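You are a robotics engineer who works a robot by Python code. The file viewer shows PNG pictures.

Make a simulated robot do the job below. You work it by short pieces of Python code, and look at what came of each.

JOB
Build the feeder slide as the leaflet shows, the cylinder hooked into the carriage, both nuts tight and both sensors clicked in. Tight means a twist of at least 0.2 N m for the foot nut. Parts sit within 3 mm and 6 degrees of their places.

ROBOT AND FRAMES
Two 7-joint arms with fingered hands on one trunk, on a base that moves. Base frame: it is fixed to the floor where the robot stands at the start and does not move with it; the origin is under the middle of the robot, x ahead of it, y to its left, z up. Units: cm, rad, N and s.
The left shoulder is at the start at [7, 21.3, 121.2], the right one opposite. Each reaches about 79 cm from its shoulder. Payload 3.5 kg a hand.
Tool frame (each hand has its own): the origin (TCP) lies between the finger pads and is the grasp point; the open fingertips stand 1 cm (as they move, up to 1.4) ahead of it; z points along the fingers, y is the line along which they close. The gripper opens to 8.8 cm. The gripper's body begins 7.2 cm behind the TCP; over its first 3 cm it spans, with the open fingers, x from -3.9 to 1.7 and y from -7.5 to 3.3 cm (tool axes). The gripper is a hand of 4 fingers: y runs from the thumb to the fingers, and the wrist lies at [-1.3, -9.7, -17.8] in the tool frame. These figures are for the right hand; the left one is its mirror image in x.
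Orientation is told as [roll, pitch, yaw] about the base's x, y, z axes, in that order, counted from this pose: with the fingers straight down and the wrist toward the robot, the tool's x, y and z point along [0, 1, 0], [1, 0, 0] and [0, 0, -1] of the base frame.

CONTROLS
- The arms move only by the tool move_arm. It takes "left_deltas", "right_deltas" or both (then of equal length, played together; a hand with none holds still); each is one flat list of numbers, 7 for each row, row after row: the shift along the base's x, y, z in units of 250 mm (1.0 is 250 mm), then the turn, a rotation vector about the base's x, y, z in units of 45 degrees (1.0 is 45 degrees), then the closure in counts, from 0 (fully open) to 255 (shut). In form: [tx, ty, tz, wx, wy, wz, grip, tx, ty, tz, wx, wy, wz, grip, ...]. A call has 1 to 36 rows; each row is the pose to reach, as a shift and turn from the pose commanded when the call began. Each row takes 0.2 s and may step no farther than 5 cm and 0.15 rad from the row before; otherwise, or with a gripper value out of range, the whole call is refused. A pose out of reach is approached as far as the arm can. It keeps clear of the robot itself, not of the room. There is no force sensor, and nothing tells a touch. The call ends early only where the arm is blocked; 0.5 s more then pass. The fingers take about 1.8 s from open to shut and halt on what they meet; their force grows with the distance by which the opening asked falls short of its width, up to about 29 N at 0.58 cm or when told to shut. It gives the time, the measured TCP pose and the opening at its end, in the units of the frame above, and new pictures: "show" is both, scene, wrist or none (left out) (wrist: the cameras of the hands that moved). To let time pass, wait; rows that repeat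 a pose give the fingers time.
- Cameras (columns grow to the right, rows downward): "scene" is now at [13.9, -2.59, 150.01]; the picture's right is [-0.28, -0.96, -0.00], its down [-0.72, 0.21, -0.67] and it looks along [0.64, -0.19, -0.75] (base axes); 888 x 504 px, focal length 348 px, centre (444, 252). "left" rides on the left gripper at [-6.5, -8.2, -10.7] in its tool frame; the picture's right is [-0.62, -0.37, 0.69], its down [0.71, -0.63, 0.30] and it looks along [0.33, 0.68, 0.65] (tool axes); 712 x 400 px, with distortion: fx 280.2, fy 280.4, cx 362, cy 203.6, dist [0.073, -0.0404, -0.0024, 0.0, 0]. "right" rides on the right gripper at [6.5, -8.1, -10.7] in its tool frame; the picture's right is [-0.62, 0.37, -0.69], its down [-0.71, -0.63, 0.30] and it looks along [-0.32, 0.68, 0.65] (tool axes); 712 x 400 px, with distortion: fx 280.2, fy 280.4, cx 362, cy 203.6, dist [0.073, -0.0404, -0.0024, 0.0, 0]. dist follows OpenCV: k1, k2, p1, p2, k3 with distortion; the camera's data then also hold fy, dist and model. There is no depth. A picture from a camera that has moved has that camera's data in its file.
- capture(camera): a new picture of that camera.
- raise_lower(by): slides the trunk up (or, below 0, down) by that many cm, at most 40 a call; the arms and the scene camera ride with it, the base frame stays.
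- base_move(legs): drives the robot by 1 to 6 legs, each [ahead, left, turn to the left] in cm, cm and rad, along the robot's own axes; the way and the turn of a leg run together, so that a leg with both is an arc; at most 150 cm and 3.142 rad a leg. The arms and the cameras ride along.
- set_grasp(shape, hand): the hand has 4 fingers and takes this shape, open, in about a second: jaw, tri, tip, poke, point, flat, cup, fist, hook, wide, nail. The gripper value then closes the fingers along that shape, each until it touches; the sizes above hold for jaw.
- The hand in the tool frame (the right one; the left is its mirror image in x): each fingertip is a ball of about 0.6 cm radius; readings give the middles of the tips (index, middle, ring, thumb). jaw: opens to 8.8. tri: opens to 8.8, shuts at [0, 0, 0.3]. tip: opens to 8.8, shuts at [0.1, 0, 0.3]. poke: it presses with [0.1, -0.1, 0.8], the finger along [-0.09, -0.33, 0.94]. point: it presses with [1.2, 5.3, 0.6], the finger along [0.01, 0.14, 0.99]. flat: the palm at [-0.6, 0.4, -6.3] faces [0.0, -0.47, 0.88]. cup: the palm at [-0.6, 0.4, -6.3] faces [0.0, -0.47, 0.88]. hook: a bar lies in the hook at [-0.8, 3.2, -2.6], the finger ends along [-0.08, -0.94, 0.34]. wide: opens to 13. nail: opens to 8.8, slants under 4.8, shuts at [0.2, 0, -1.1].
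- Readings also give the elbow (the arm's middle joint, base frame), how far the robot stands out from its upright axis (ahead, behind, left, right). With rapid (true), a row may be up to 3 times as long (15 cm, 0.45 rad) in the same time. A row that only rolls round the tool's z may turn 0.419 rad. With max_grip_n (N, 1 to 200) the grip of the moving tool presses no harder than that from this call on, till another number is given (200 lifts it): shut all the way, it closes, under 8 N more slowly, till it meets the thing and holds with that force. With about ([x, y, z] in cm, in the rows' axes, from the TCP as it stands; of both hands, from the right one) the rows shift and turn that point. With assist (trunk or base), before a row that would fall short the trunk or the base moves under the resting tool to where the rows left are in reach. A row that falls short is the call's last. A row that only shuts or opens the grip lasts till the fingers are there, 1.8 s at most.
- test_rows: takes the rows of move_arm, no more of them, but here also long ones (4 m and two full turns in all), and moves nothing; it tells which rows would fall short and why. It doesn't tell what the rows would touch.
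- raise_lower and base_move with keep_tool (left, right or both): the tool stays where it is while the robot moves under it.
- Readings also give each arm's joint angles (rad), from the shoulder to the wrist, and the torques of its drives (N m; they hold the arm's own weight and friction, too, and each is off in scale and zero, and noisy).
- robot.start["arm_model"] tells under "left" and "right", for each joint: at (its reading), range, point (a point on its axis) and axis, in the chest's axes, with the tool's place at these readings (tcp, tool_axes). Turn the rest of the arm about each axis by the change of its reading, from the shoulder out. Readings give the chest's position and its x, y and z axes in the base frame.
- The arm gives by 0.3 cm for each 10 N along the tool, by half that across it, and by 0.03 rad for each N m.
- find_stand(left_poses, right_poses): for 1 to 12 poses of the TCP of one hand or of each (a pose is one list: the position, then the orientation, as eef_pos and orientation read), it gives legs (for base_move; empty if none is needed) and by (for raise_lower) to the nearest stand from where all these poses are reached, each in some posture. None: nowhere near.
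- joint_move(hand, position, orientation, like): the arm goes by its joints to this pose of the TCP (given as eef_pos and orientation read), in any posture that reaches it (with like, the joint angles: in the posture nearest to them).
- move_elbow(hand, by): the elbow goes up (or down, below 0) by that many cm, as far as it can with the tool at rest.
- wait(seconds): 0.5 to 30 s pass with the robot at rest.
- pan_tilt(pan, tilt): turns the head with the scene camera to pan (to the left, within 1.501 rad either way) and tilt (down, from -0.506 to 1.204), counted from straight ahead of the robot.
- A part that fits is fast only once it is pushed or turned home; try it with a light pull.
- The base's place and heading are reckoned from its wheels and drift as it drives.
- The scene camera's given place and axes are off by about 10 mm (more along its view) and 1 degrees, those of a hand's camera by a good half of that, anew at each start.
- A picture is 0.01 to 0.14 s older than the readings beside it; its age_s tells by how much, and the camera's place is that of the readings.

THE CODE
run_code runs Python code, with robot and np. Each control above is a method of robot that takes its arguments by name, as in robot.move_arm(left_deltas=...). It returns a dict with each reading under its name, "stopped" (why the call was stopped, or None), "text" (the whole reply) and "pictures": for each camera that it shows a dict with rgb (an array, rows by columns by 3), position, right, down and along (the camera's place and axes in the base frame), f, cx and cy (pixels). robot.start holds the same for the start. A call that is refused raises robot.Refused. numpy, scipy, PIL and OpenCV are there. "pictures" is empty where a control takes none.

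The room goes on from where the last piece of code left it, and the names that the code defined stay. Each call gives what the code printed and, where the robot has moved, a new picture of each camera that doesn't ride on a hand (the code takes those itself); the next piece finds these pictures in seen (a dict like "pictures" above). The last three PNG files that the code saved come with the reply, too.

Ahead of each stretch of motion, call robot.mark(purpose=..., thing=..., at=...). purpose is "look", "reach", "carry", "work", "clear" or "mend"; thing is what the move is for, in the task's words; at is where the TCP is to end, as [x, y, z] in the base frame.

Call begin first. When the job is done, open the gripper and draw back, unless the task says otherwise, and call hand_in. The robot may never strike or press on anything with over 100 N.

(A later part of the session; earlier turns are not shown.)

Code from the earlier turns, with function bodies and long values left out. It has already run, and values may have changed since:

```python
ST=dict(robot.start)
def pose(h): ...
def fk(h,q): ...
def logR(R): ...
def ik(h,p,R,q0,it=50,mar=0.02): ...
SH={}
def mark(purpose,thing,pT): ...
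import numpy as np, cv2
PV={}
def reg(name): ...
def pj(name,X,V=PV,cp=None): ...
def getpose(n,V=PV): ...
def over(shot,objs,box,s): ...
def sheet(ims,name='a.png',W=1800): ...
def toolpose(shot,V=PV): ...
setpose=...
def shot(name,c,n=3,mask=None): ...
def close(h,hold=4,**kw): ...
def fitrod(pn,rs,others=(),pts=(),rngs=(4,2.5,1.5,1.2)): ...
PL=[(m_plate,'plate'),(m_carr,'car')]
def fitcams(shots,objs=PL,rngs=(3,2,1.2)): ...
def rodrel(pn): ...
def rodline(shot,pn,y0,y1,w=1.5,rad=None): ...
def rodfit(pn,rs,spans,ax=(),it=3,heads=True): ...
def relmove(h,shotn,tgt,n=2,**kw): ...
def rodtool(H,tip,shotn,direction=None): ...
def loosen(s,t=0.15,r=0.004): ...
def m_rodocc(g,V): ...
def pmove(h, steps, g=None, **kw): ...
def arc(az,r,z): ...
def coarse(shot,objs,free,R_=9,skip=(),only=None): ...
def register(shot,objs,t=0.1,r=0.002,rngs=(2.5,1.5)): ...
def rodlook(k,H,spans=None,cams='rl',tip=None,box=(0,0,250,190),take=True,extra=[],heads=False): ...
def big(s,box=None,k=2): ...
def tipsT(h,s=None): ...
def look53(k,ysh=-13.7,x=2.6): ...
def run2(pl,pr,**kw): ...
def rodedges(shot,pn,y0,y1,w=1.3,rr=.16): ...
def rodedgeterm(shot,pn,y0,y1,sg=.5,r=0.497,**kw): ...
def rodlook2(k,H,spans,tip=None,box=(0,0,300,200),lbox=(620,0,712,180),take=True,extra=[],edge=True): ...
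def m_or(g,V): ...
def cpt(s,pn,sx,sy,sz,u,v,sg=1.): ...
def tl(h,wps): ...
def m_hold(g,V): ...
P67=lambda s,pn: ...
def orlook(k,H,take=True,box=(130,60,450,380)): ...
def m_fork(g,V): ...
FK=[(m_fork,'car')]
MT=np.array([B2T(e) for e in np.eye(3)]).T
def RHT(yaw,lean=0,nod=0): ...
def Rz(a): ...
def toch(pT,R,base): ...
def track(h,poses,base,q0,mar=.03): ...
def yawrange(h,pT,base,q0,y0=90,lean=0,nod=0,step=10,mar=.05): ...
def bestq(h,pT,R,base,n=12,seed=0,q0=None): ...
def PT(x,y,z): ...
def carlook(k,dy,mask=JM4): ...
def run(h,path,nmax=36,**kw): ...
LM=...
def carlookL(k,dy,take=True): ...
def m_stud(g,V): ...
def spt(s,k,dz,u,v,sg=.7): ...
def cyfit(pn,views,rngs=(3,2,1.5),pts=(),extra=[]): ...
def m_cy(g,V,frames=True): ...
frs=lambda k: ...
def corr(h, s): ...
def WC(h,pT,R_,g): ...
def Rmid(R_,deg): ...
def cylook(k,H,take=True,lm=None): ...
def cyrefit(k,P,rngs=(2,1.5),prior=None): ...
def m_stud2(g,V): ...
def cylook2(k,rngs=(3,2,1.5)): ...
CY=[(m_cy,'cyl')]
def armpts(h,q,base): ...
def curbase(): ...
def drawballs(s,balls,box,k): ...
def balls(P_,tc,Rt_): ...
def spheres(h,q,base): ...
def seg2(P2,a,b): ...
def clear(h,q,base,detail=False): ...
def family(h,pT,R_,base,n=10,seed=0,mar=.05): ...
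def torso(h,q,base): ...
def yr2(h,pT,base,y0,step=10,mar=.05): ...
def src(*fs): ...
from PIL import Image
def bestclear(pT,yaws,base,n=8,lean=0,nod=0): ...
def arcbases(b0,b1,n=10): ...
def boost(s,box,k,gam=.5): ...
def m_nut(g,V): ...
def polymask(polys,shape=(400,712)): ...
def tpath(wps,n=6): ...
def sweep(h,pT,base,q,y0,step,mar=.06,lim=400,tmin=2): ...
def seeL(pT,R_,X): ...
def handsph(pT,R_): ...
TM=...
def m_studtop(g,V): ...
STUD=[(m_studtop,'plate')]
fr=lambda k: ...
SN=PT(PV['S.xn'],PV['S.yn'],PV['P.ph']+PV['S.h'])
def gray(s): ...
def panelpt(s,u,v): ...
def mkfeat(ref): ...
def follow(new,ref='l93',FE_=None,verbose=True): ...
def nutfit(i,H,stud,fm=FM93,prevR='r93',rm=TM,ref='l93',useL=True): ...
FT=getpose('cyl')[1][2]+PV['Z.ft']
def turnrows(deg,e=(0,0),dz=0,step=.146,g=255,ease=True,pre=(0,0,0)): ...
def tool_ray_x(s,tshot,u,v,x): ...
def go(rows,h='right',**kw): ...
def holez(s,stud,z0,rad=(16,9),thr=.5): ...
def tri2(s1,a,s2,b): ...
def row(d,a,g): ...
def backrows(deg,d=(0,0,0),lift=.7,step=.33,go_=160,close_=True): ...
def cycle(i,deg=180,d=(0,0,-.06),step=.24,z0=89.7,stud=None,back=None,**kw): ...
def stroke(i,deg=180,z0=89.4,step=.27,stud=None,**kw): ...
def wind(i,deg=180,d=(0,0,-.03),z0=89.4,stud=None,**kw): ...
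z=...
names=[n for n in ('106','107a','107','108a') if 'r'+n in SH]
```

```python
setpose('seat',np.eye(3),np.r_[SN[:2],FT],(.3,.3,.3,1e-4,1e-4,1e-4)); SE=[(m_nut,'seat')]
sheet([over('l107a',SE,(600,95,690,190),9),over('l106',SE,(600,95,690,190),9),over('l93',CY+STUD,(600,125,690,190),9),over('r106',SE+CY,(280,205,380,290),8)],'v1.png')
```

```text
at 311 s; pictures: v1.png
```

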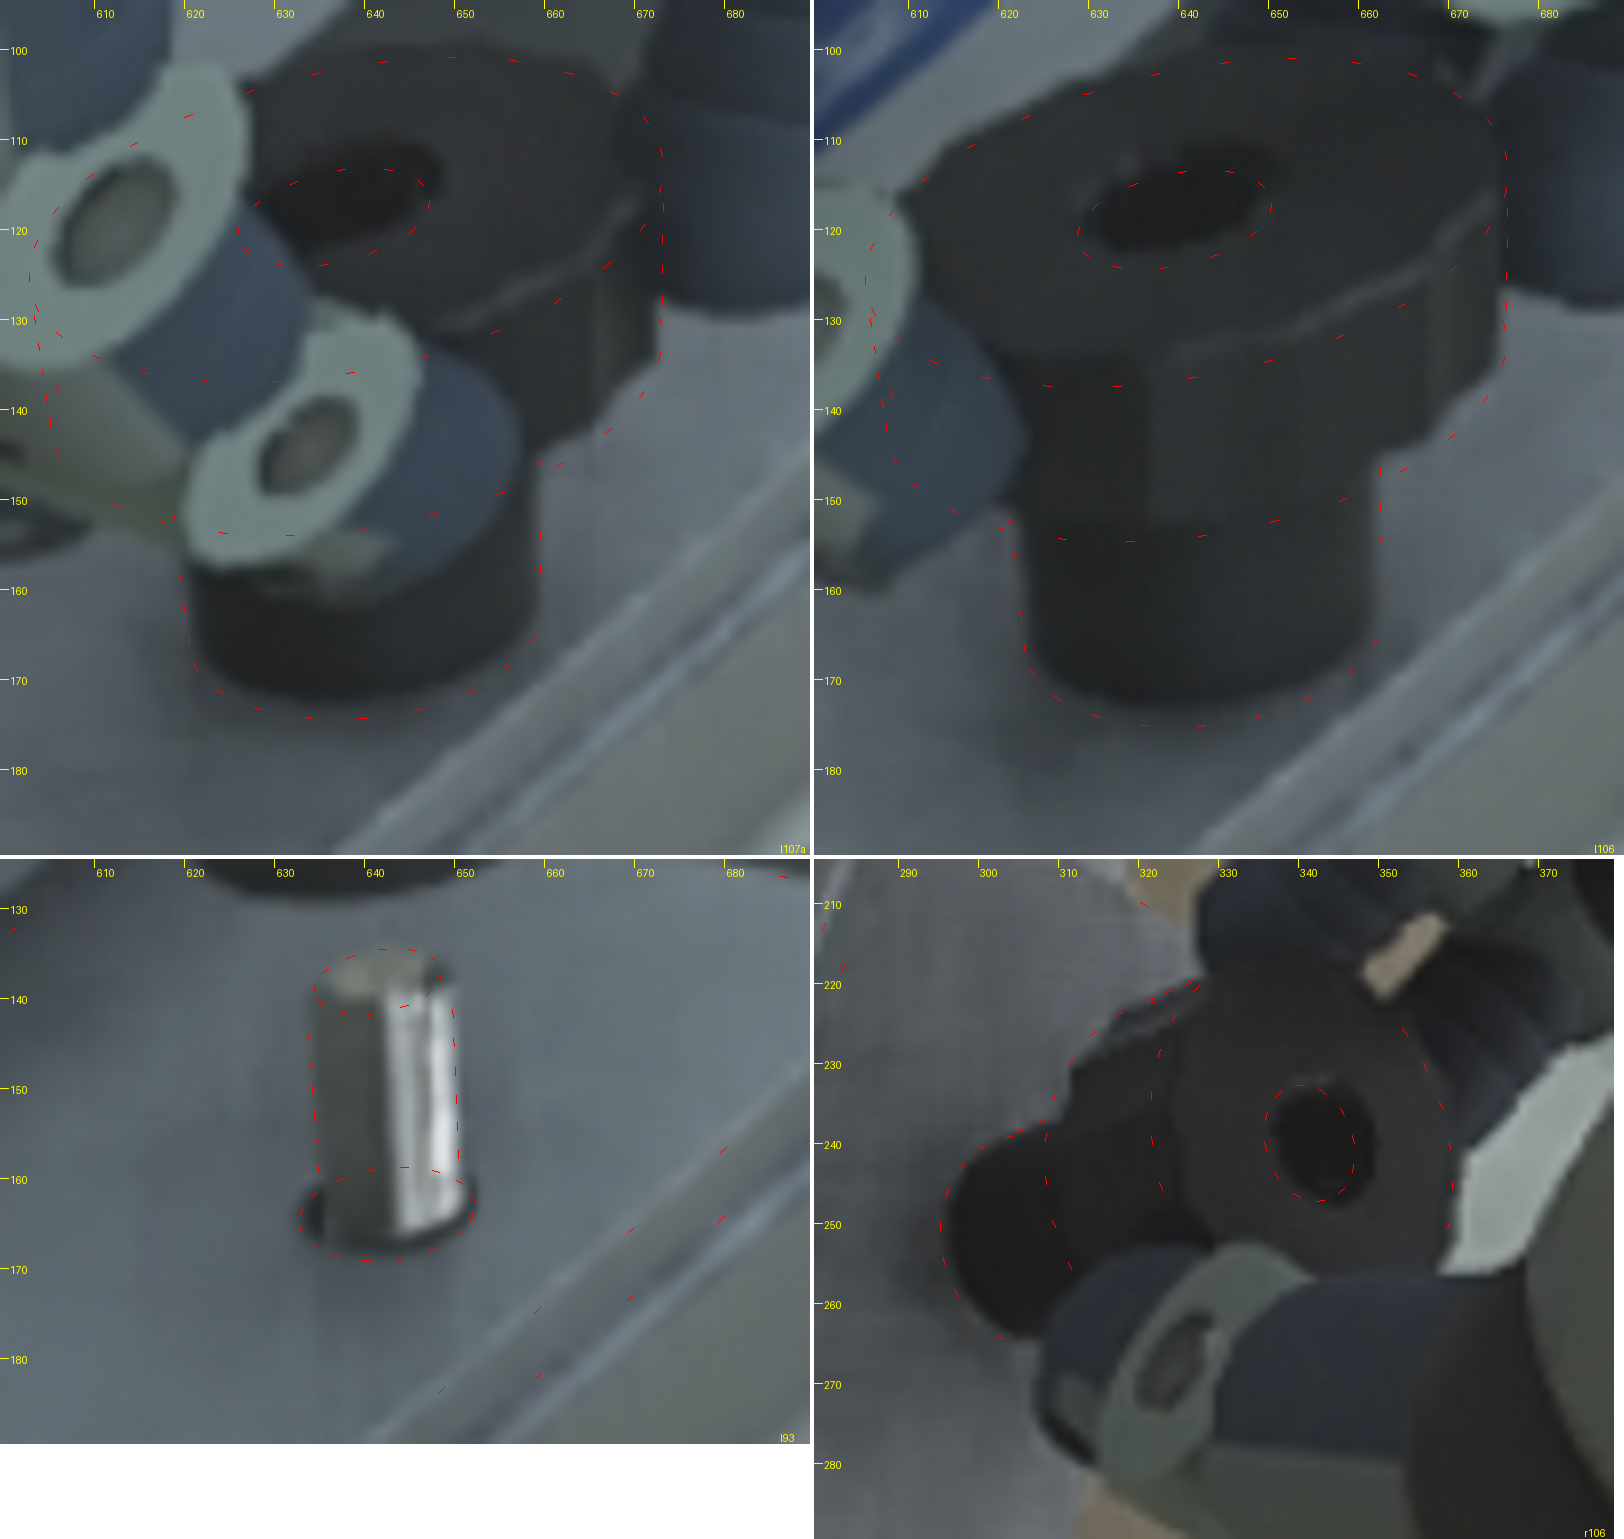

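```python
r=robot.capture(camera='right'); print([k for k in r.keys()],r['text'][:300])
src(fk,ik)
def jac(h,q,base,pt=None):
    P0,t0,R0_=armpts(h,q,base); J=np.zeros((6,7))
    for i in range(7):
        dq=np.array(q,float); dq[i]+=1e-4; _,t1,R1=armpts(h,dq,base); w=logR(R1@R0_.T)/1e-4; v=(t1-t0)/1e-4/100
        if pt is not None: v=v+np.cross(w,R0_@np.array(pt)/100)
        J[:3,i]=R0_.T@v; J[3:,i]=R0_.T@w
    return J
J=jac('right',ST['right_joint angles'],curbase()); print(J.round(3))
base_t=np.array([[8.44,0.42,2.66,2.41,0.4,0.18,0.02],[9.96,0.0,3.38,1.68,0.31,0.88,0.21],[9.62,0.04,2.59,2.38,0.42,0.03,0.04],[8.18,-0.01,2.23,3.44,0.28,0.0,0.08],[10.18,0.27,2.44,2.62,0.61,0.14,0.1],[11.46,1.59,1.69,0.6,1.12,0.34,0.03],[10.5,0.96,1.82,1.11,0.77,0.36,0.1]])
def wrench(J,dt,sg=(.5,.5,.3,.3,.1,.1,.04),pr=(30,30,30,.1,.1,1)):
    A=np.r_[J.T/np.array(sg)[:,None],np.diag(1/np.array(pr))]; y=np.r_[dt/np.array(sg),np.zeros(6)]; w=np.linalg.lstsq(A,y,rcond=None)[0]; return w,np.sqrt(np.diag(np.linalg.inv(A.T@A)))
for t in list(base_t)+[np.array([10.76,1.97,-1.29,3.0,2.04,-1.87,-0.29])]: print(wrench(J,t-base_t.mean(0))[0].round(2))
print(wrench(J,t)[1])
```

```text
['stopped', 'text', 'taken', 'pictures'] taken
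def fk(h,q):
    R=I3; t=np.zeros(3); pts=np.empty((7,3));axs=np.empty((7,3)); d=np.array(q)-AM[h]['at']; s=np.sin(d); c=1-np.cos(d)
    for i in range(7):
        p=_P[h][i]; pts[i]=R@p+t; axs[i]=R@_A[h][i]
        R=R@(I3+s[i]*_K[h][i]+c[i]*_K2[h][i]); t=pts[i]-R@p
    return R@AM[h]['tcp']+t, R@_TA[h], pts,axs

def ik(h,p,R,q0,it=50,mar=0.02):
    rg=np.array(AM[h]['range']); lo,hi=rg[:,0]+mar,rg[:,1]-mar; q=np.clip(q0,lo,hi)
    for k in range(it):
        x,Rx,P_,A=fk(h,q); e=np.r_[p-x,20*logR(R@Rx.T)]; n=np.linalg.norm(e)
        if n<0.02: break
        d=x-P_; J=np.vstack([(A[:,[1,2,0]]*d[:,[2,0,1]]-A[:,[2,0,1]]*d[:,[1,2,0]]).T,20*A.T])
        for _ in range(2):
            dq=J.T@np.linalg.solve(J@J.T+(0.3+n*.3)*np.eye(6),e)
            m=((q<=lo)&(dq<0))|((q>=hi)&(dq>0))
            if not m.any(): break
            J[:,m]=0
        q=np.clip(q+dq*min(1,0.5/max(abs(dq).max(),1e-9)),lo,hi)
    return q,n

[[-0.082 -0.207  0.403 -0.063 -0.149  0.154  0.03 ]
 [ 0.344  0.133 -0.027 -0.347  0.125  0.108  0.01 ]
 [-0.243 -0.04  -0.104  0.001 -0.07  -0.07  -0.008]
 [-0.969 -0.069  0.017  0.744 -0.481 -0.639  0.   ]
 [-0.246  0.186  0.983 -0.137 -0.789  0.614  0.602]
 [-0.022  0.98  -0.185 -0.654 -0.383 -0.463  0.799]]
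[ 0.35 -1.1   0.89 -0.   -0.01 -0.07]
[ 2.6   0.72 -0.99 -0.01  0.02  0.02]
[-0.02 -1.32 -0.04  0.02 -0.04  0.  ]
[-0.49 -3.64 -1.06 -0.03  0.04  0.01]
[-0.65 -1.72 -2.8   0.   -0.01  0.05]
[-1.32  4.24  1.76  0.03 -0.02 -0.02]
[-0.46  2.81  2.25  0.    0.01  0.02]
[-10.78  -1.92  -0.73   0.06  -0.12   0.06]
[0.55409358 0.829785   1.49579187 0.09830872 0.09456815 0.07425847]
at 311 s; pictures: none, as the robot has not moved
```

```python
r=go(backrows(75,(.03,0,0),close_=False)); t_free=np.array(ST['right_joint torques'])
shot('r108o','right',3,mask=TM); shot('l108o','left',3,mask=LM); follow('l108o',verbose=False)
register('r108o',PL+CY+FK,.15,.003); print('  tcp-stud',(toolpose('r108o')[1]-SN).round(2),'z',toolpose('r108o')[1][2].round(2))
sheet([over('r108o',SE+CY,(270,180,400,310),6),boost('l108o',(570,70,712,185),6)],'v1.png')
```

```text
right T [63.22 31.5  89.19] rpy(deg) [ -0.1  -0.1 149.8] w 3.34 q [1.918, 0.271, 0.419, 2.185, -0.164, 0.18, -1.686] elbowT [ 86.  23. 132.] tau [11.14, -0.67, 2.41, 0.84, -0.7, -0.06, 0.07] t 314.5
r108o shift [-5.5 -2.5] [0.09 0.16 0.14] [-0.0002  0.0002 -0.0033]
  tcp-stud [ 0.15 -0.07  1.15] z 89.2
at 314 s; pictures: scene, v1.png
```

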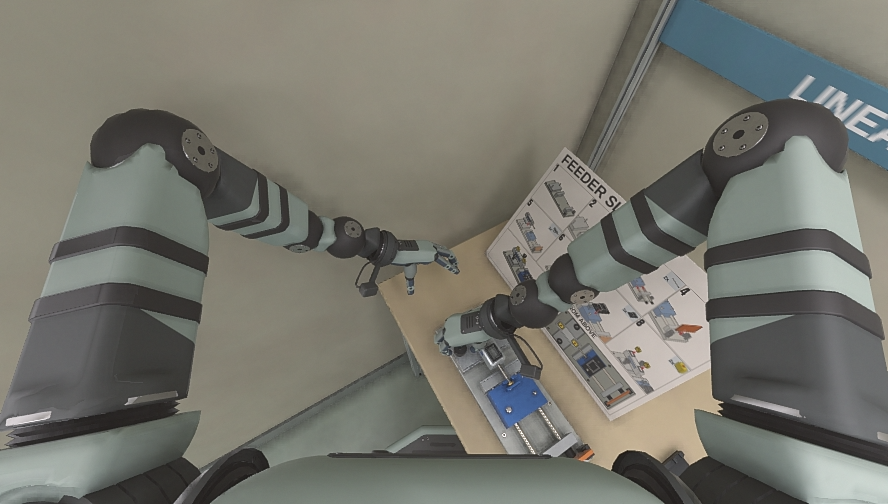

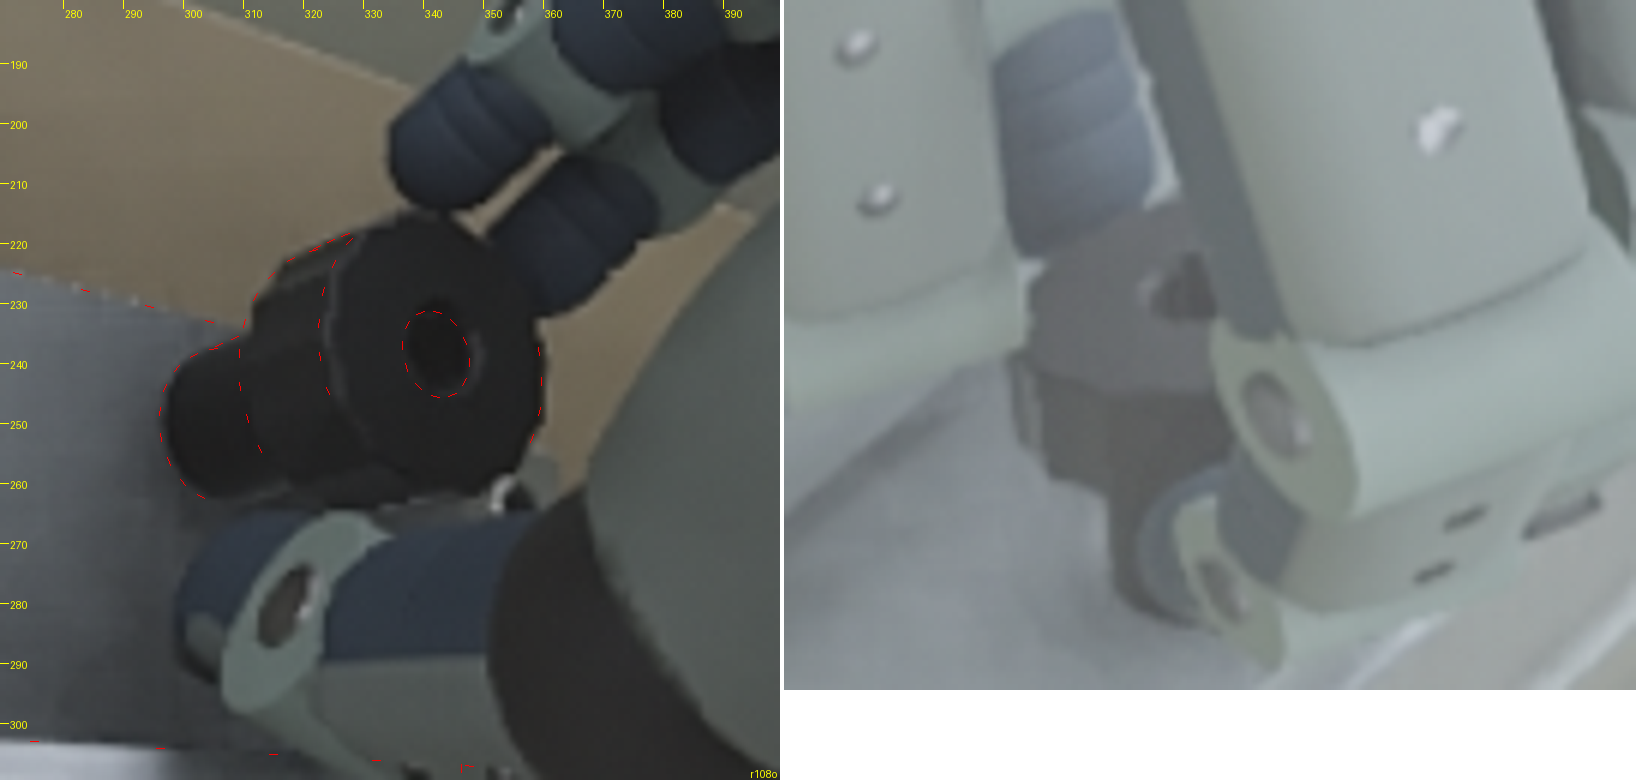

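```python
r=close('right',hold=4,max_grip_n=200); t_g=np.array(ST['right_joint torques'])
shot('r109','right',3,mask=TM); shot('l109','left',3,mask=LM)
r=go(turnrows(-25,step=.11)); t_1=np.array(ST['right_joint torques']); print(ST['right_fingertips'])
shot('r110','right',3,mask=TM); shot('l110','left',3,mask=LM)
J=jac('right',ST['right_joint angles'],curbase(),pt=(0,0,.25))
print('grip',wrench(J,t_g-t_free)[0].round(2),'twist',wrench(J,t_1-t_free)[0].round(2),wrench(J,t_1-t_free)[1].round(2))
sheet([boost('r109',(285,190,385,290),8),boost('r110',(285,190,385,290),8),boost('l109',(570,70,712,185),6),boost('l110',(570,70,712,185),6)],'v1.png')
```

```text
right T [63.23 31.56 89.23] rpy(deg) [ -0.1  -0.2 149.8] w 1.07 q [1.918, 0.272, 0.419, 2.185, -0.164, 0.178, -1.686] elbowT [ 86.  22. 132.] tau [12.36, -0.24, 2.34, 1.32, -0.61, 0.17, 0.06] t 316.9
[[1.35, 0.94, 0.17], [-0.88, 1.35, 0.37], [-2.13, -0.38, -5.52], [0.06, -1.41, 0.27]] None
right T [63.46 32.05 89.31] rpy(deg) [ -0.4  -0.4 124.5] w 1.24 q [1.874, 0.283, 0.454, 2.306, -0.127, 0.602, -1.36] elbowT [ 87.  23. 131.] tau [8.6, -1.39, 2.53, 6.57, -0.51, -1.15, 0.26] t 318.4
[[0.43, 1.27, 0.21], [-0.5, 1.05, 0.29], [-2.11, -0.26, -5.48], [-0.2, -1.52, 0.29]]
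grip [-1.23 -3.36 -5.6   0.01 -0.03  0.04] twist [ 6.75 -8.69 -9.37 -0.03 -0.19  0.16] [0.59 1.07 1.73 0.1  0.09 0.07]
at 318 s; pictures: scene, v1.png
```

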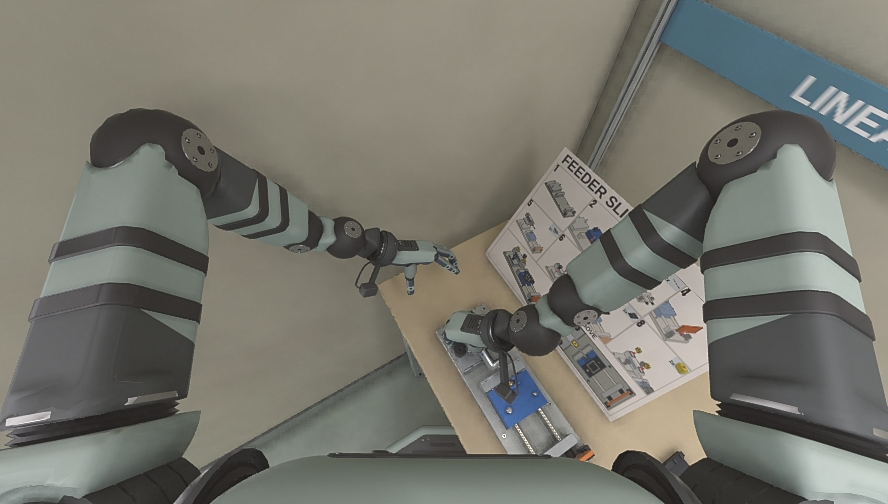

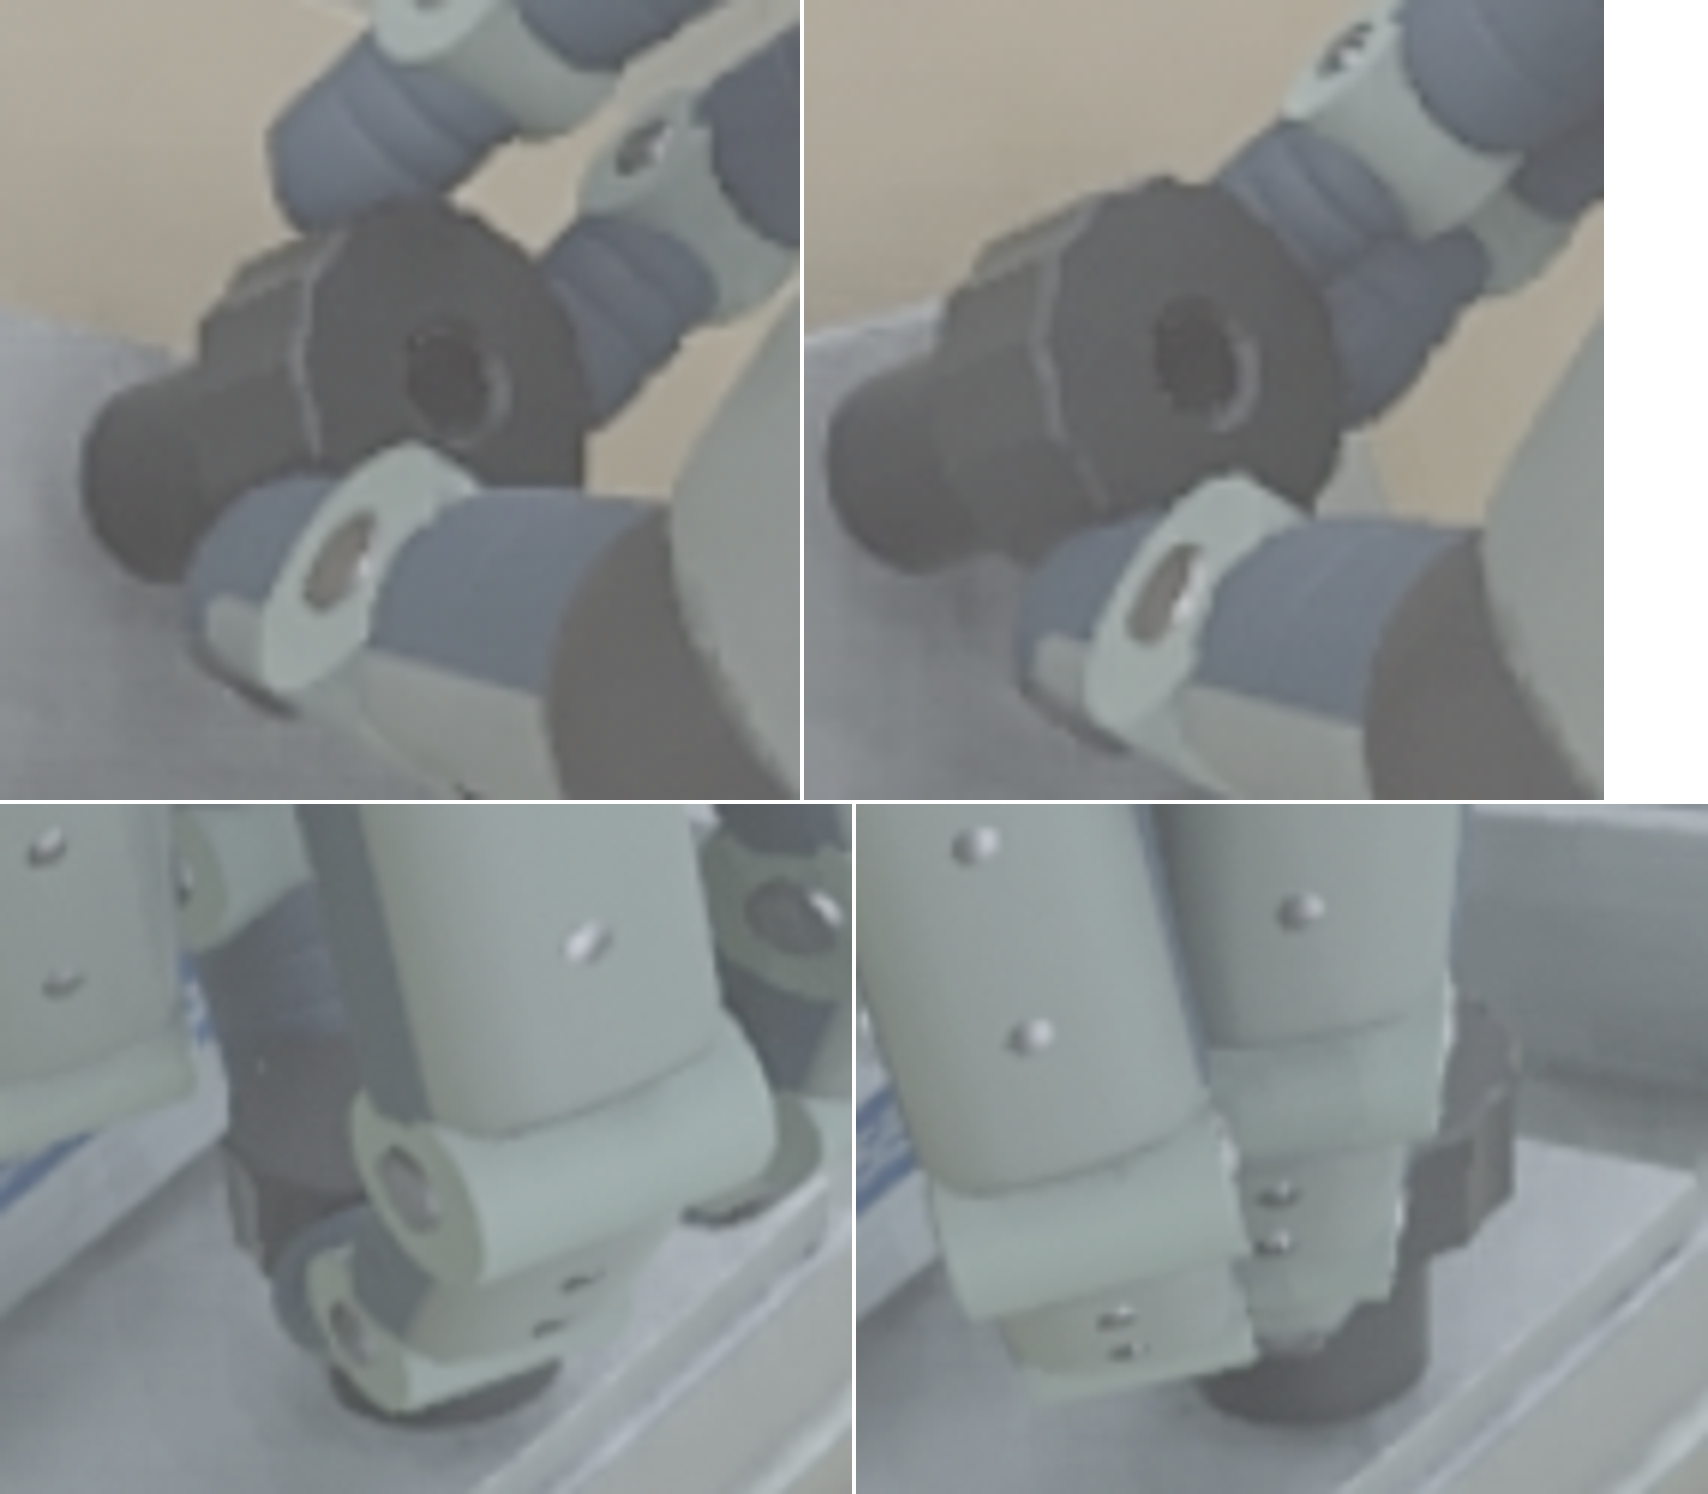

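```python
def topview(s,c,R_=1.7,k=130,gam=.5):
    g=np.linspace(-R_,R_,int(2*R_*k)); X,Y=np.meshgrid(g,-g); P_=np.c_[X.ravel()+c[0],Y.ravel()+c[1],np.full(X.size,c[2])]
    uv=pj(s,P_).astype(np.float32); a=cv2.remap(SH[s]['rgb'].astype(np.float32),uv[:,0].reshape(X.shape),uv[:,1].reshape(X.shape),cv2.INTER_CUBIC)
    a=np.clip((np.clip(a,0,255)/255)**gam*2.2-.5,0,1)*255; im=Image.fromarray(a.astype(np.uint8)); from PIL import ImageDraw; d=ImageDraw.Draw(im); n=len(g)/2
    for t in range(0,360,10):
        l=.12 if t%30==0 else .05; cs,sn=np.cos(np.radians(t)),np.sin(np.radians(t)); d.line([n+k*1.38*cs,n-k*1.38*sn,n+k*(1.38+l)*cs,n-k*(1.38+l)*sn],fill=(255,0,0))
    d.text((4,4),s,fill=(255,0,0)); return im
c1=getpose('n1')[1]+[0,0,PV['N.h']]
for s in ('r109','r110'): reg(s); register(s,PL+CY+FK,.2,.004)
for s in ('l109','l110'): follow(s)
ct=np.r_[SN[:2],89.40]
sheet([topview('r87',c1),topview('r88',c1),topview('r89',c1),topview('r106',ct),topview('r108o',ct),topview('r109',ct),topview('r110',ct),topview('l106',ct+[0,0,.04]),topview('l107a',ct+[0,0,.04]),topview('l110',ct+[0,0,.04])],'v1.png')
```

```text
r109 shift [-7.5 -2.5] [0.09 0.21 0.13] [ 0.0011  0.0001 -0.0026]
r110 shift [-2.5 -1.5] [0.1  0.06 0.02] [-0.0012 -0.0012  0.0012]
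l109 follow n 7 res 0.15 1.41
l110 follow n 4 res 0.13 0.2
at 318 s; pictures: v1.png
```

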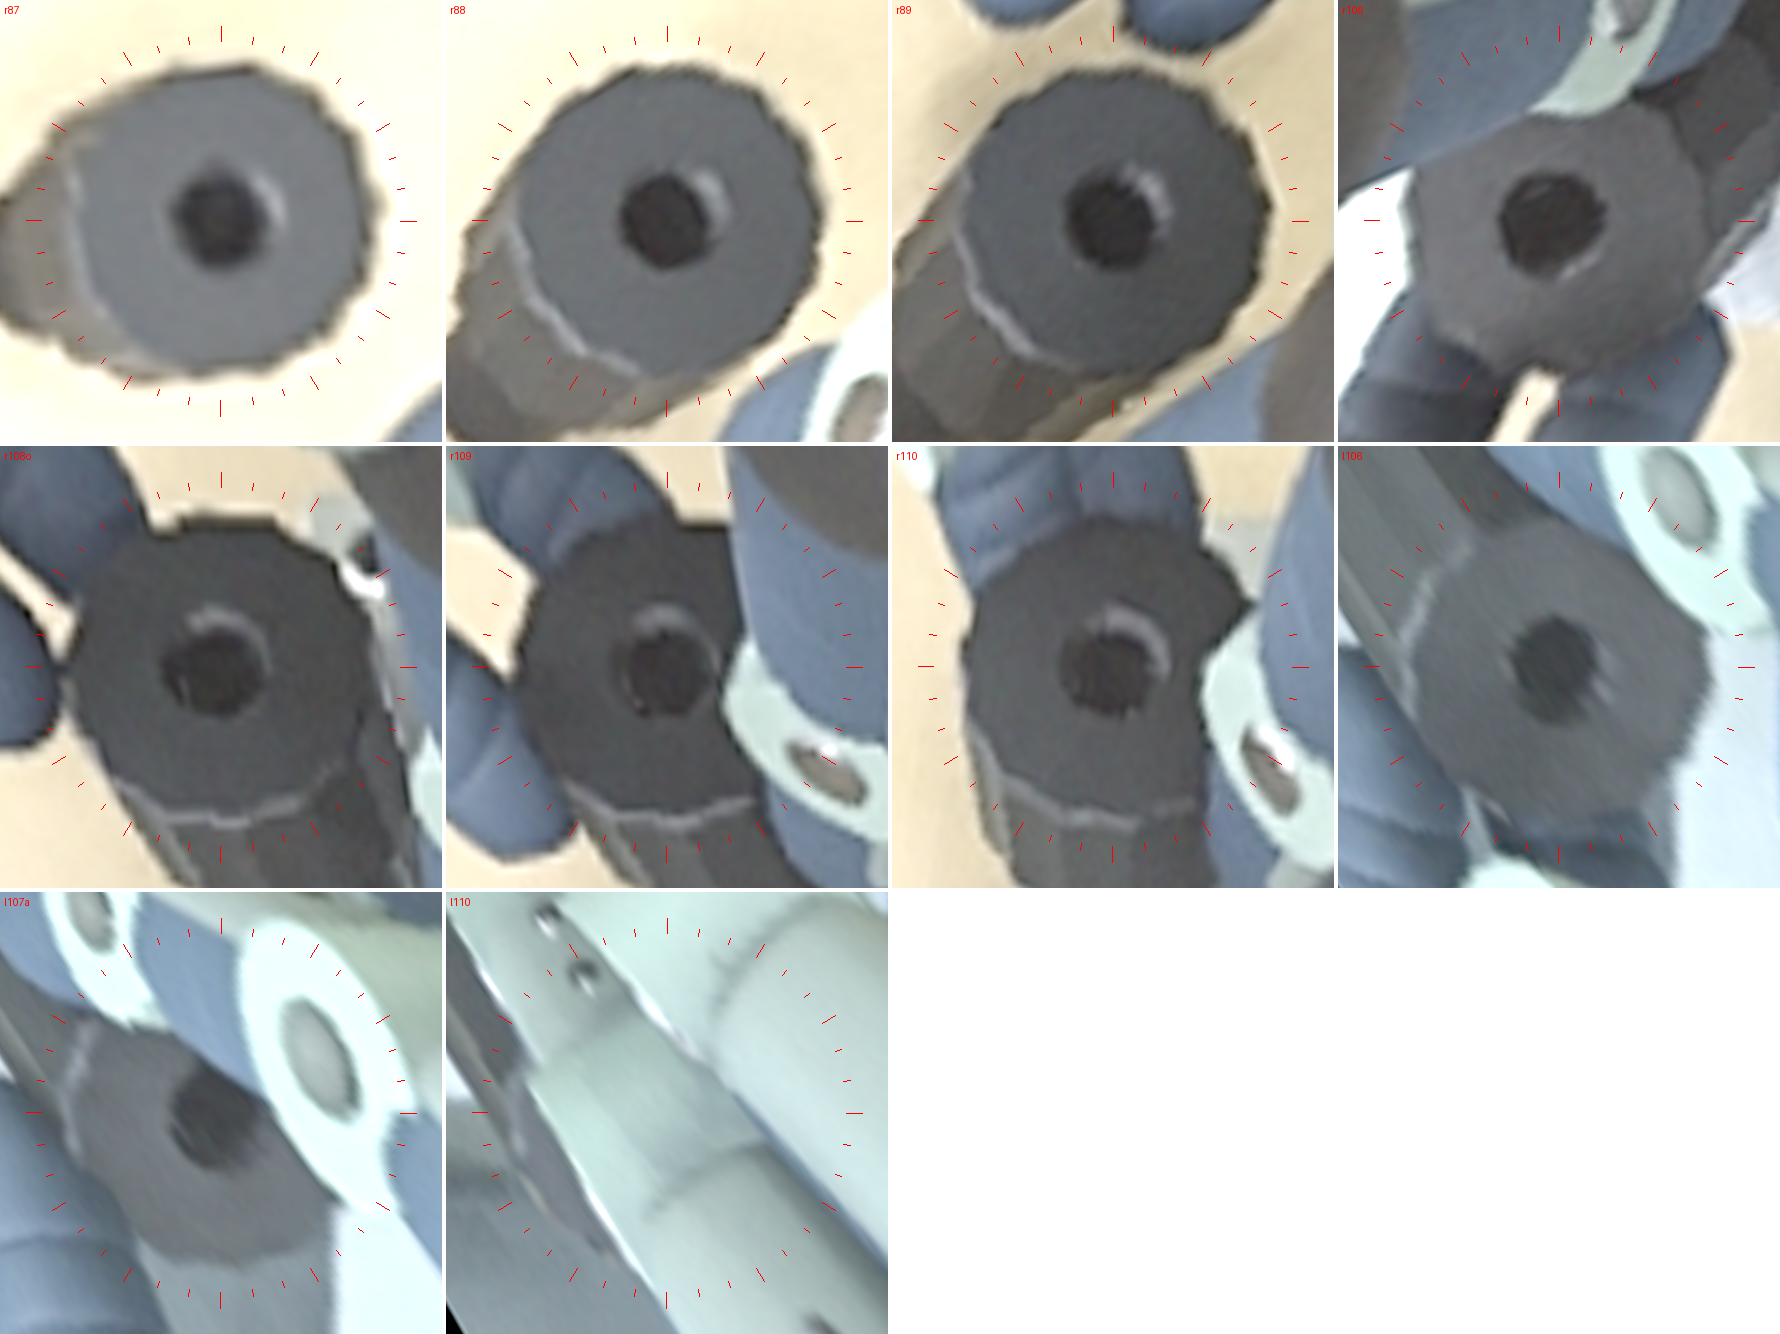

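```python
FREE=[([2.327,0.918,0.278,1.459,0.229,-0.513,-1.421],[11.03,-6.12,4.06,-4.32,-0.64,0.09,0.07]),
([1.698,0.815,0.466,0.866,-0.141,-0.864,-1.55],[13.36,-0.91,2.3,-4.84,-0.58,0.01,0.0]),
([1.574,0.787,0.517,0.784,-0.183,-0.859,-1.548],[14.33,-0.58,1.95,-4.59,-0.45,0.12,0.06]),
([1.573,0.787,0.517,0.784,-0.183,-0.859,-1.548],[14.23,-0.31,1.98,-4.78,-0.55,0.04,0.07]),
([1.854,0.744,0.323,0.967,-0.223,-1.026,-1.677],[13.93,-2.7,2.74,-5.42,-0.41,-0.11,0.1]),
([1.854,0.749,0.335,0.969,-0.197,-1.028,-1.695],[14.64,-2.37,2.36,-4.73,-0.46,0.0,0.05]),
([2.063,-0.251,0.691,1.569,-0.148,-0.787,-1.834],[12.84,2.95,2.61,-3.45,-0.59,-0.01,-0.01]),
([2.258,0.297,0.4,2.25,-0.127,-0.284,-1.841],[10.91,-0.22,2.3,-1.24,-0.62,-0.17,0.07]),
([2.096,-0.312,0.353,1.759,-0.155,-0.906,-2.627],[12.55,2.7,1.04,-2.28,-0.16,-0.36,0.04]),
([2.065,-0.323,0.337,1.74,-0.154,-0.892,-2.634],[11.94,1.62,1.06,-2.51,-0.21,-0.27,0.02]),
([2.049,-0.326,0.328,1.733,-0.154,-0.887,-2.639],[12.5,1.87,1.0,-2.09,-0.18,-0.3,0.04]),
([2.032,-0.332,0.325,1.723,-0.154,-0.88,-2.639],[12.04,1.48,0.91,-2.35,-0.16,-0.45,0.1]),
([1.918,0.271,0.419,2.185,-0.164,0.18,-1.686],[11.14,-0.67,2.41,0.84,-0.7,-0.06,0.07]),
([1.773,-0.26,0.80,2.35,1.318,0.882,0.873],list(base_t.mean(0))),([1.773,-0.26,0.80,2.35,1.318,0.882,0.873],list(base_t.mean(0))),
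([2.003,-0.35,0.41,1.69,0.078,-0.917,-2.876],[12.8,2.0,1.2,-2.5,-0.01,-0.28,0.07])]
def greg(q):
    t,R_,P_,A=fk('right',np.array(q,float)); pts=[((P_[1]+P_[3])/2,3),(P_[3],3),((P_[3]+P_[4])/2,4),(P_[5],5),(t+R_@np.array([-1,-6,-12]),7),(t+R_@np.array([-1,-1,-12]),7),(t+R_@np.array([4,-6,-12]),7)]
    Y=np.zeros((7,len(pts)+7))
    for k,(c,n) in enumerate(pts):
        for i in range(n): Y[i,k]=A[i]@np.cross((c-P_[i])/100,[0,0,9.81])
    Y[:,len(pts):]=np.eye(7); return Y
sg=np.array([.6,.6,.3,.5,.08,.1,.035])
def gfit():
    A=np.concatenate([greg(q)/sg[:,None] for q,t in FREE]); y=np.concatenate([np.array(t)/sg for q,t in FREE]); pr=np.r_[[3]*7,1,1,.5,.5,.15,.15,.1]
    return np.linalg.lstsq(np.r_[A,np.diag(1/pr)],np.r_[y,np.zeros(14)],rcond=None)[0]
GP=gfit(); print(GP.round(2)); print(np.array([np.array(t)-greg(q)@GP for q,t in FREE]).round(2))
def force(pt=(0,0,.25),q=None,t=None,pm=.05):
    q=ST['right_joint angles'] if q is None else q; t=np.array(ST['right_joint torques'] if t is None else t); dt=t-greg(q)@GP
    w,s=wrench(jac('right',q,curbase(),pt=pt),dt,sg=sg,pr=(30,30,30,pm*2,pm,1)); print('dtau',dt.round(2),'wrench',w.round(2),'sd',s.round(2)); return w
Rt,ot=toolpose('r110'); kc=Rt.T@(np.r_[SN[:2],ot[2]-.25]-ot); print(kc); force(kc)
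Rt,ot=toolpose('r109'); kc=Rt.T@(np.r_[SN[:2],ot[2]-.25]-ot); print(kc); force(kc,[1.918,0.272,0.419,2.185,-0.164,0.178,-1.686],t_g)
force((-.55,-.1,.25),[1.768,-0.257,0.801,2.349,1.312,0.895,0.878],[10.76,1.97,-1.29,3.0,2.04,-1.87,-0.29])
print(jac('right',ST['right_joint angles'],curbase()).round(3))
```

```text
[ 0.14  0.28  2.56  0.63 -0.12  0.44  0.03  1.09 -0.46 -0.53 -0.44  0.1
  0.02  0.04]
[[-1.21  0.34 -0.41 -0.81 -0.03  0.04  0.01]
 [-0.65  0.75 -0.21 -0.61 -0.04  0.   -0.06]
 [ 0.24 -0.07 -0.26 -0.34  0.08  0.11  0.  ]
 [ 0.15  0.19 -0.23 -0.54 -0.02  0.03  0.01]
 [-0.45  0.14  0.25 -1.05  0.08 -0.07  0.04]
 [ 0.28  0.47 -0.18 -0.39  0.02  0.04 -0.01]
 [ 0.4  -0.09 -0.31 -0.07 -0.07  0.08 -0.07]
 [-0.07  0.13 -0.18  0.05 -0.   -0.08  0.01]
 [ 0.35  0.34  0.38  0.18  0.03 -0.07 -0.02]
 [-0.32 -0.61  0.44 -0.11 -0.02  0.02 -0.04]
 [ 0.21 -0.28  0.39  0.26  0.01 -0.01 -0.02]
 [-0.25 -0.61  0.28 -0.04  0.03 -0.16  0.04]
 [-0.21 -0.39 -0.28  0.65 -0.04 -0.02  0.01]
 [ 0.62 -0.16 -0.05  1.28 -0.01  0.02  0.03]
 [ 0.62 -0.16 -0.05  1.28 -0.01  0.02  0.03]
 [ 0.65 -0.17  0.22 -0.17  0.03  0.04  0.01]]
[ 0.54889977 -0.10448569  0.24562724]
dtau [-2.15 -1.1  -0.15  5.72  0.1  -1.22  0.2 ] wrench [ 5.87 -7.32 -7.7  -0.02 -0.03  0.08] sd [0.53 1.42 2.34 0.1  0.05 0.05]
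[0.13277536 0.11256768 0.24998726]
dtau [ 1.01  0.04 -0.35  1.12  0.05  0.21  0.  ] wrench [-0.44 -2.08 -2.89 -0.   -0.02  0.04] sd [0.47 1.28 2.08 0.1  0.05 0.05]
dtau [ 1.62  1.37 -3.76  2.23  1.48 -2.13 -0.34] wrench [-11.59  -5.64  -6.63   0.03  -0.01   0.05] sd [0.43 1.18 1.93 0.1  0.05 0.05]
[[-0.323 -0.211  0.129  0.446 -0.066 -0.196  0.03 ]
 [ 0.158 -0.04   0.38  -0.187 -0.204  0.045  0.01 ]
 [-0.243 -0.052 -0.232 -0.063  0.127 -0.01  -0.008]
 [-0.44  -0.259 -0.948  0.278  0.806 -0.209  0.   ]
 [-0.898  0.126  0.154  0.825 -0.478 -0.781  0.602]
 [-0.001  0.958 -0.277 -0.491 -0.348  0.589  0.799]]
at 318 s; pictures: none, as the robot has not moved
```

```python
def twist(i,deg,dx=0,dy=0,dz=0,n=3,stud=None,left=False):
    stud=SN if stud is None else stud
    R_=MT@pose('right')[1]; R_=Rz(np.radians(-deg/2))@R_; d=R_[:,0]*dx+R_[:,1]*dy+[0,0,dz]
    rows=sum([row(d*k/n,-np.radians(deg)*k/n,255) for k in range(1,n+1)],[]); go(rows); print(ST['right_fingertips'])
    s=f'r{i}'; shot(s,'right',3,mask=TM); register(s,PL+CY+FK,.2,.004)
    Rt,ot=toolpose(s); kc=Rt.T@(np.r_[stud[:2],ot[2]-.25]-ot); print('knob in hand',kc.round(2),'tcp z',ot[2].round(2)); return force(kc)
w=twist(111,12,.4)
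sheet([boost('r111',(285,190,385,290),8),topview('r110',ct),topview('r111',ct)],'v1.png')
```

```text
right T [64.08 31.91 89.13] rpy(deg) [ -0.8  -0.2 112.4] w 1.0 q [1.859, 0.234, 0.482, 2.351, -0.04, 0.812, -1.108] elbowT [ 86.  24. 131.] tau [6.03, -3.34, 5.59, 12.08, -2.27, -3.37, 0.66] t 319.4
[[0.29, 1.55, 0.41], [-0.75, -0.1, -0.33], [-2.11, -0.26, -5.48], [-0.19, -0.88, 0.05]]
r111 shift [2. 0.] [-0.05 -0.04  0.  ] [-0.0028 -0.0001 -0.0011]
knob in hand [0.86 0.19 0.24] tcp z 89.0
dtau [-4.48 -3.17  3.   11.05 -1.77 -3.53  0.6 ] wrench [ 16.82 -11.67 -14.92  -0.03  -0.01   0.15] sd [0.57 1.34 2.24 0.1  0.05 0.05]
at 319 s; pictures: scene, v1.png
```

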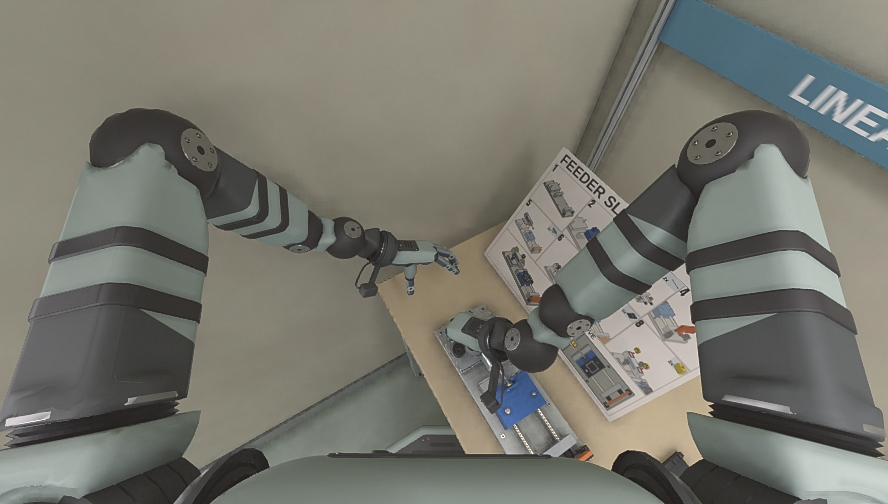

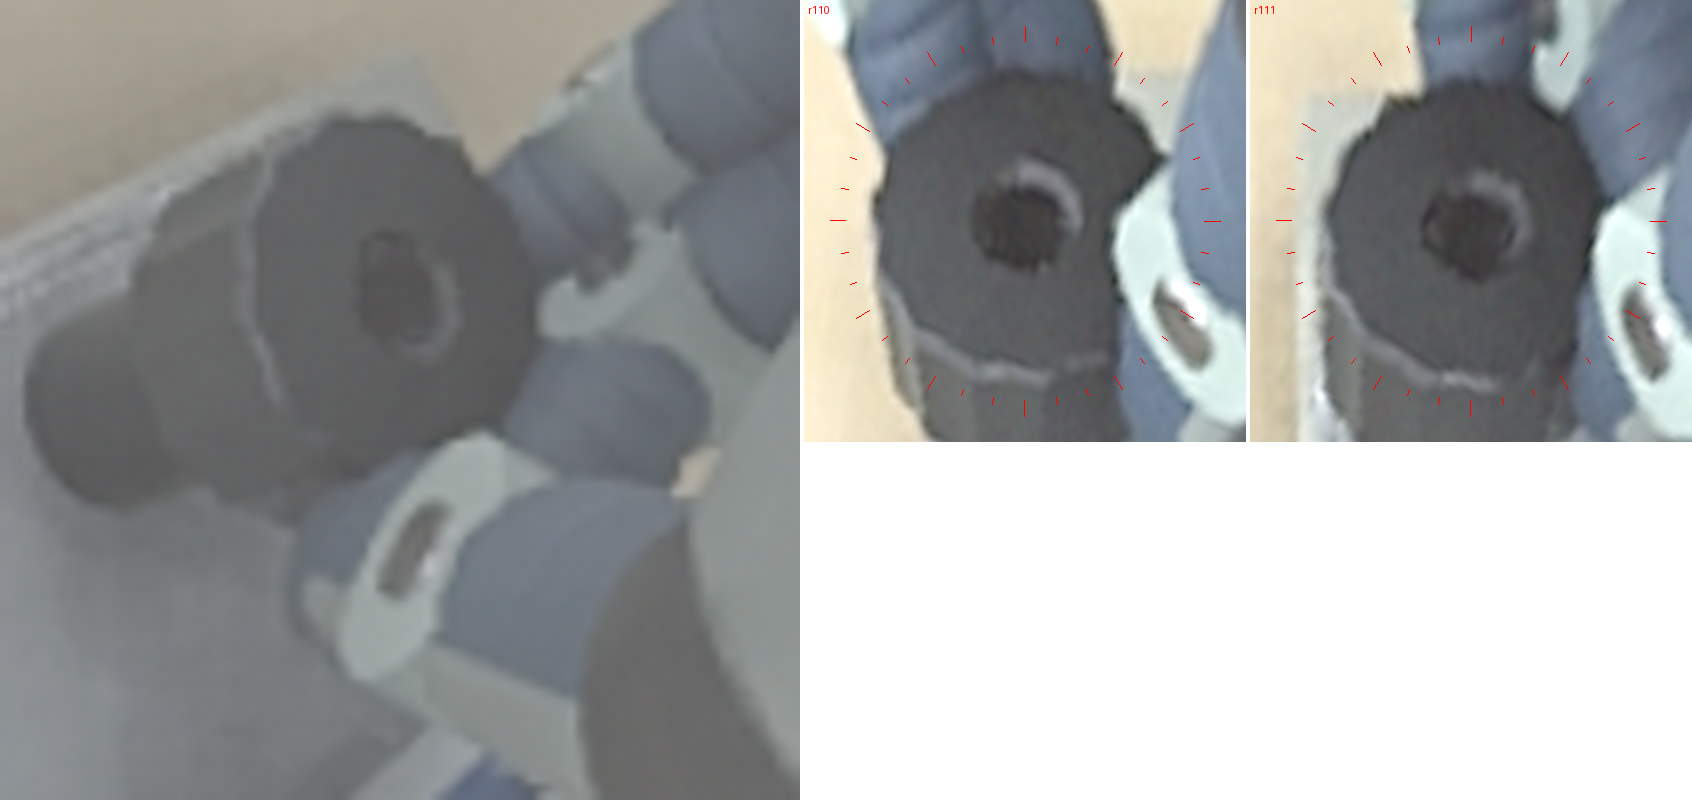

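```python
mark('work','first thumb nut',SN+[0,0,1.15])
R_=MT@pose('right')[1]; R_=Rz(np.radians(6))@R_; d=-R_[:,0]*.4+[-.1,.05,0]
rows=row(d,0,200)+row(d,0,160)+sum([row(d,np.radians(37)*k/5,160) for k in range(1,6)],[])
r=go(rows); t_free=np.array(ST['right_joint torques']); FREE.append((ST['right_joint angles'],list(t_free))); print(ST['right_fingertips'])
def look(s,stud=None,z=.25):
    stud=SN if stud is None else stud
    shot(s,'right',3,mask=TM); register(s,PL+CY+FK,.2,.004); Rt,ot=toolpose(s); kc=Rt.T@(np.r_[stud[:2],ot[2]-z]-ot); print('knob in hand',kc.round(2),'tcp z',ot[2].round(2)); return kc
look('r112')
sheet([over('r112',SE+CY,(270,180,400,310),6),topview('r112',ct)],'v1.png')
```

```text
right T [63.09 31.63 89.41] rpy(deg) [  0.    0.1 149.7] w 3.34 q [1.927, 0.25, 0.408, 2.189, -0.176, 0.187, -1.667] elbowT [ 86.  23. 132.] tau [11.98, -0.59, 2.3, 0.81, -0.7, -0.07, -0.01] t 322.0
[[0.66, 2.31, 0.3], [-0.66, 2.32, 0.28], [-2.12, -0.58, -4.72], [0.01, -2.3, 0.36]]
r112 shift [-1.5 -3. ] [ 0.13  0.09 -0.01] [ 0.0015 -0.0007 -0.0084]
knob in hand [0.03 0.05 0.25] tcp z 89.26
at 322 s; pictures: scene, v1.png
```

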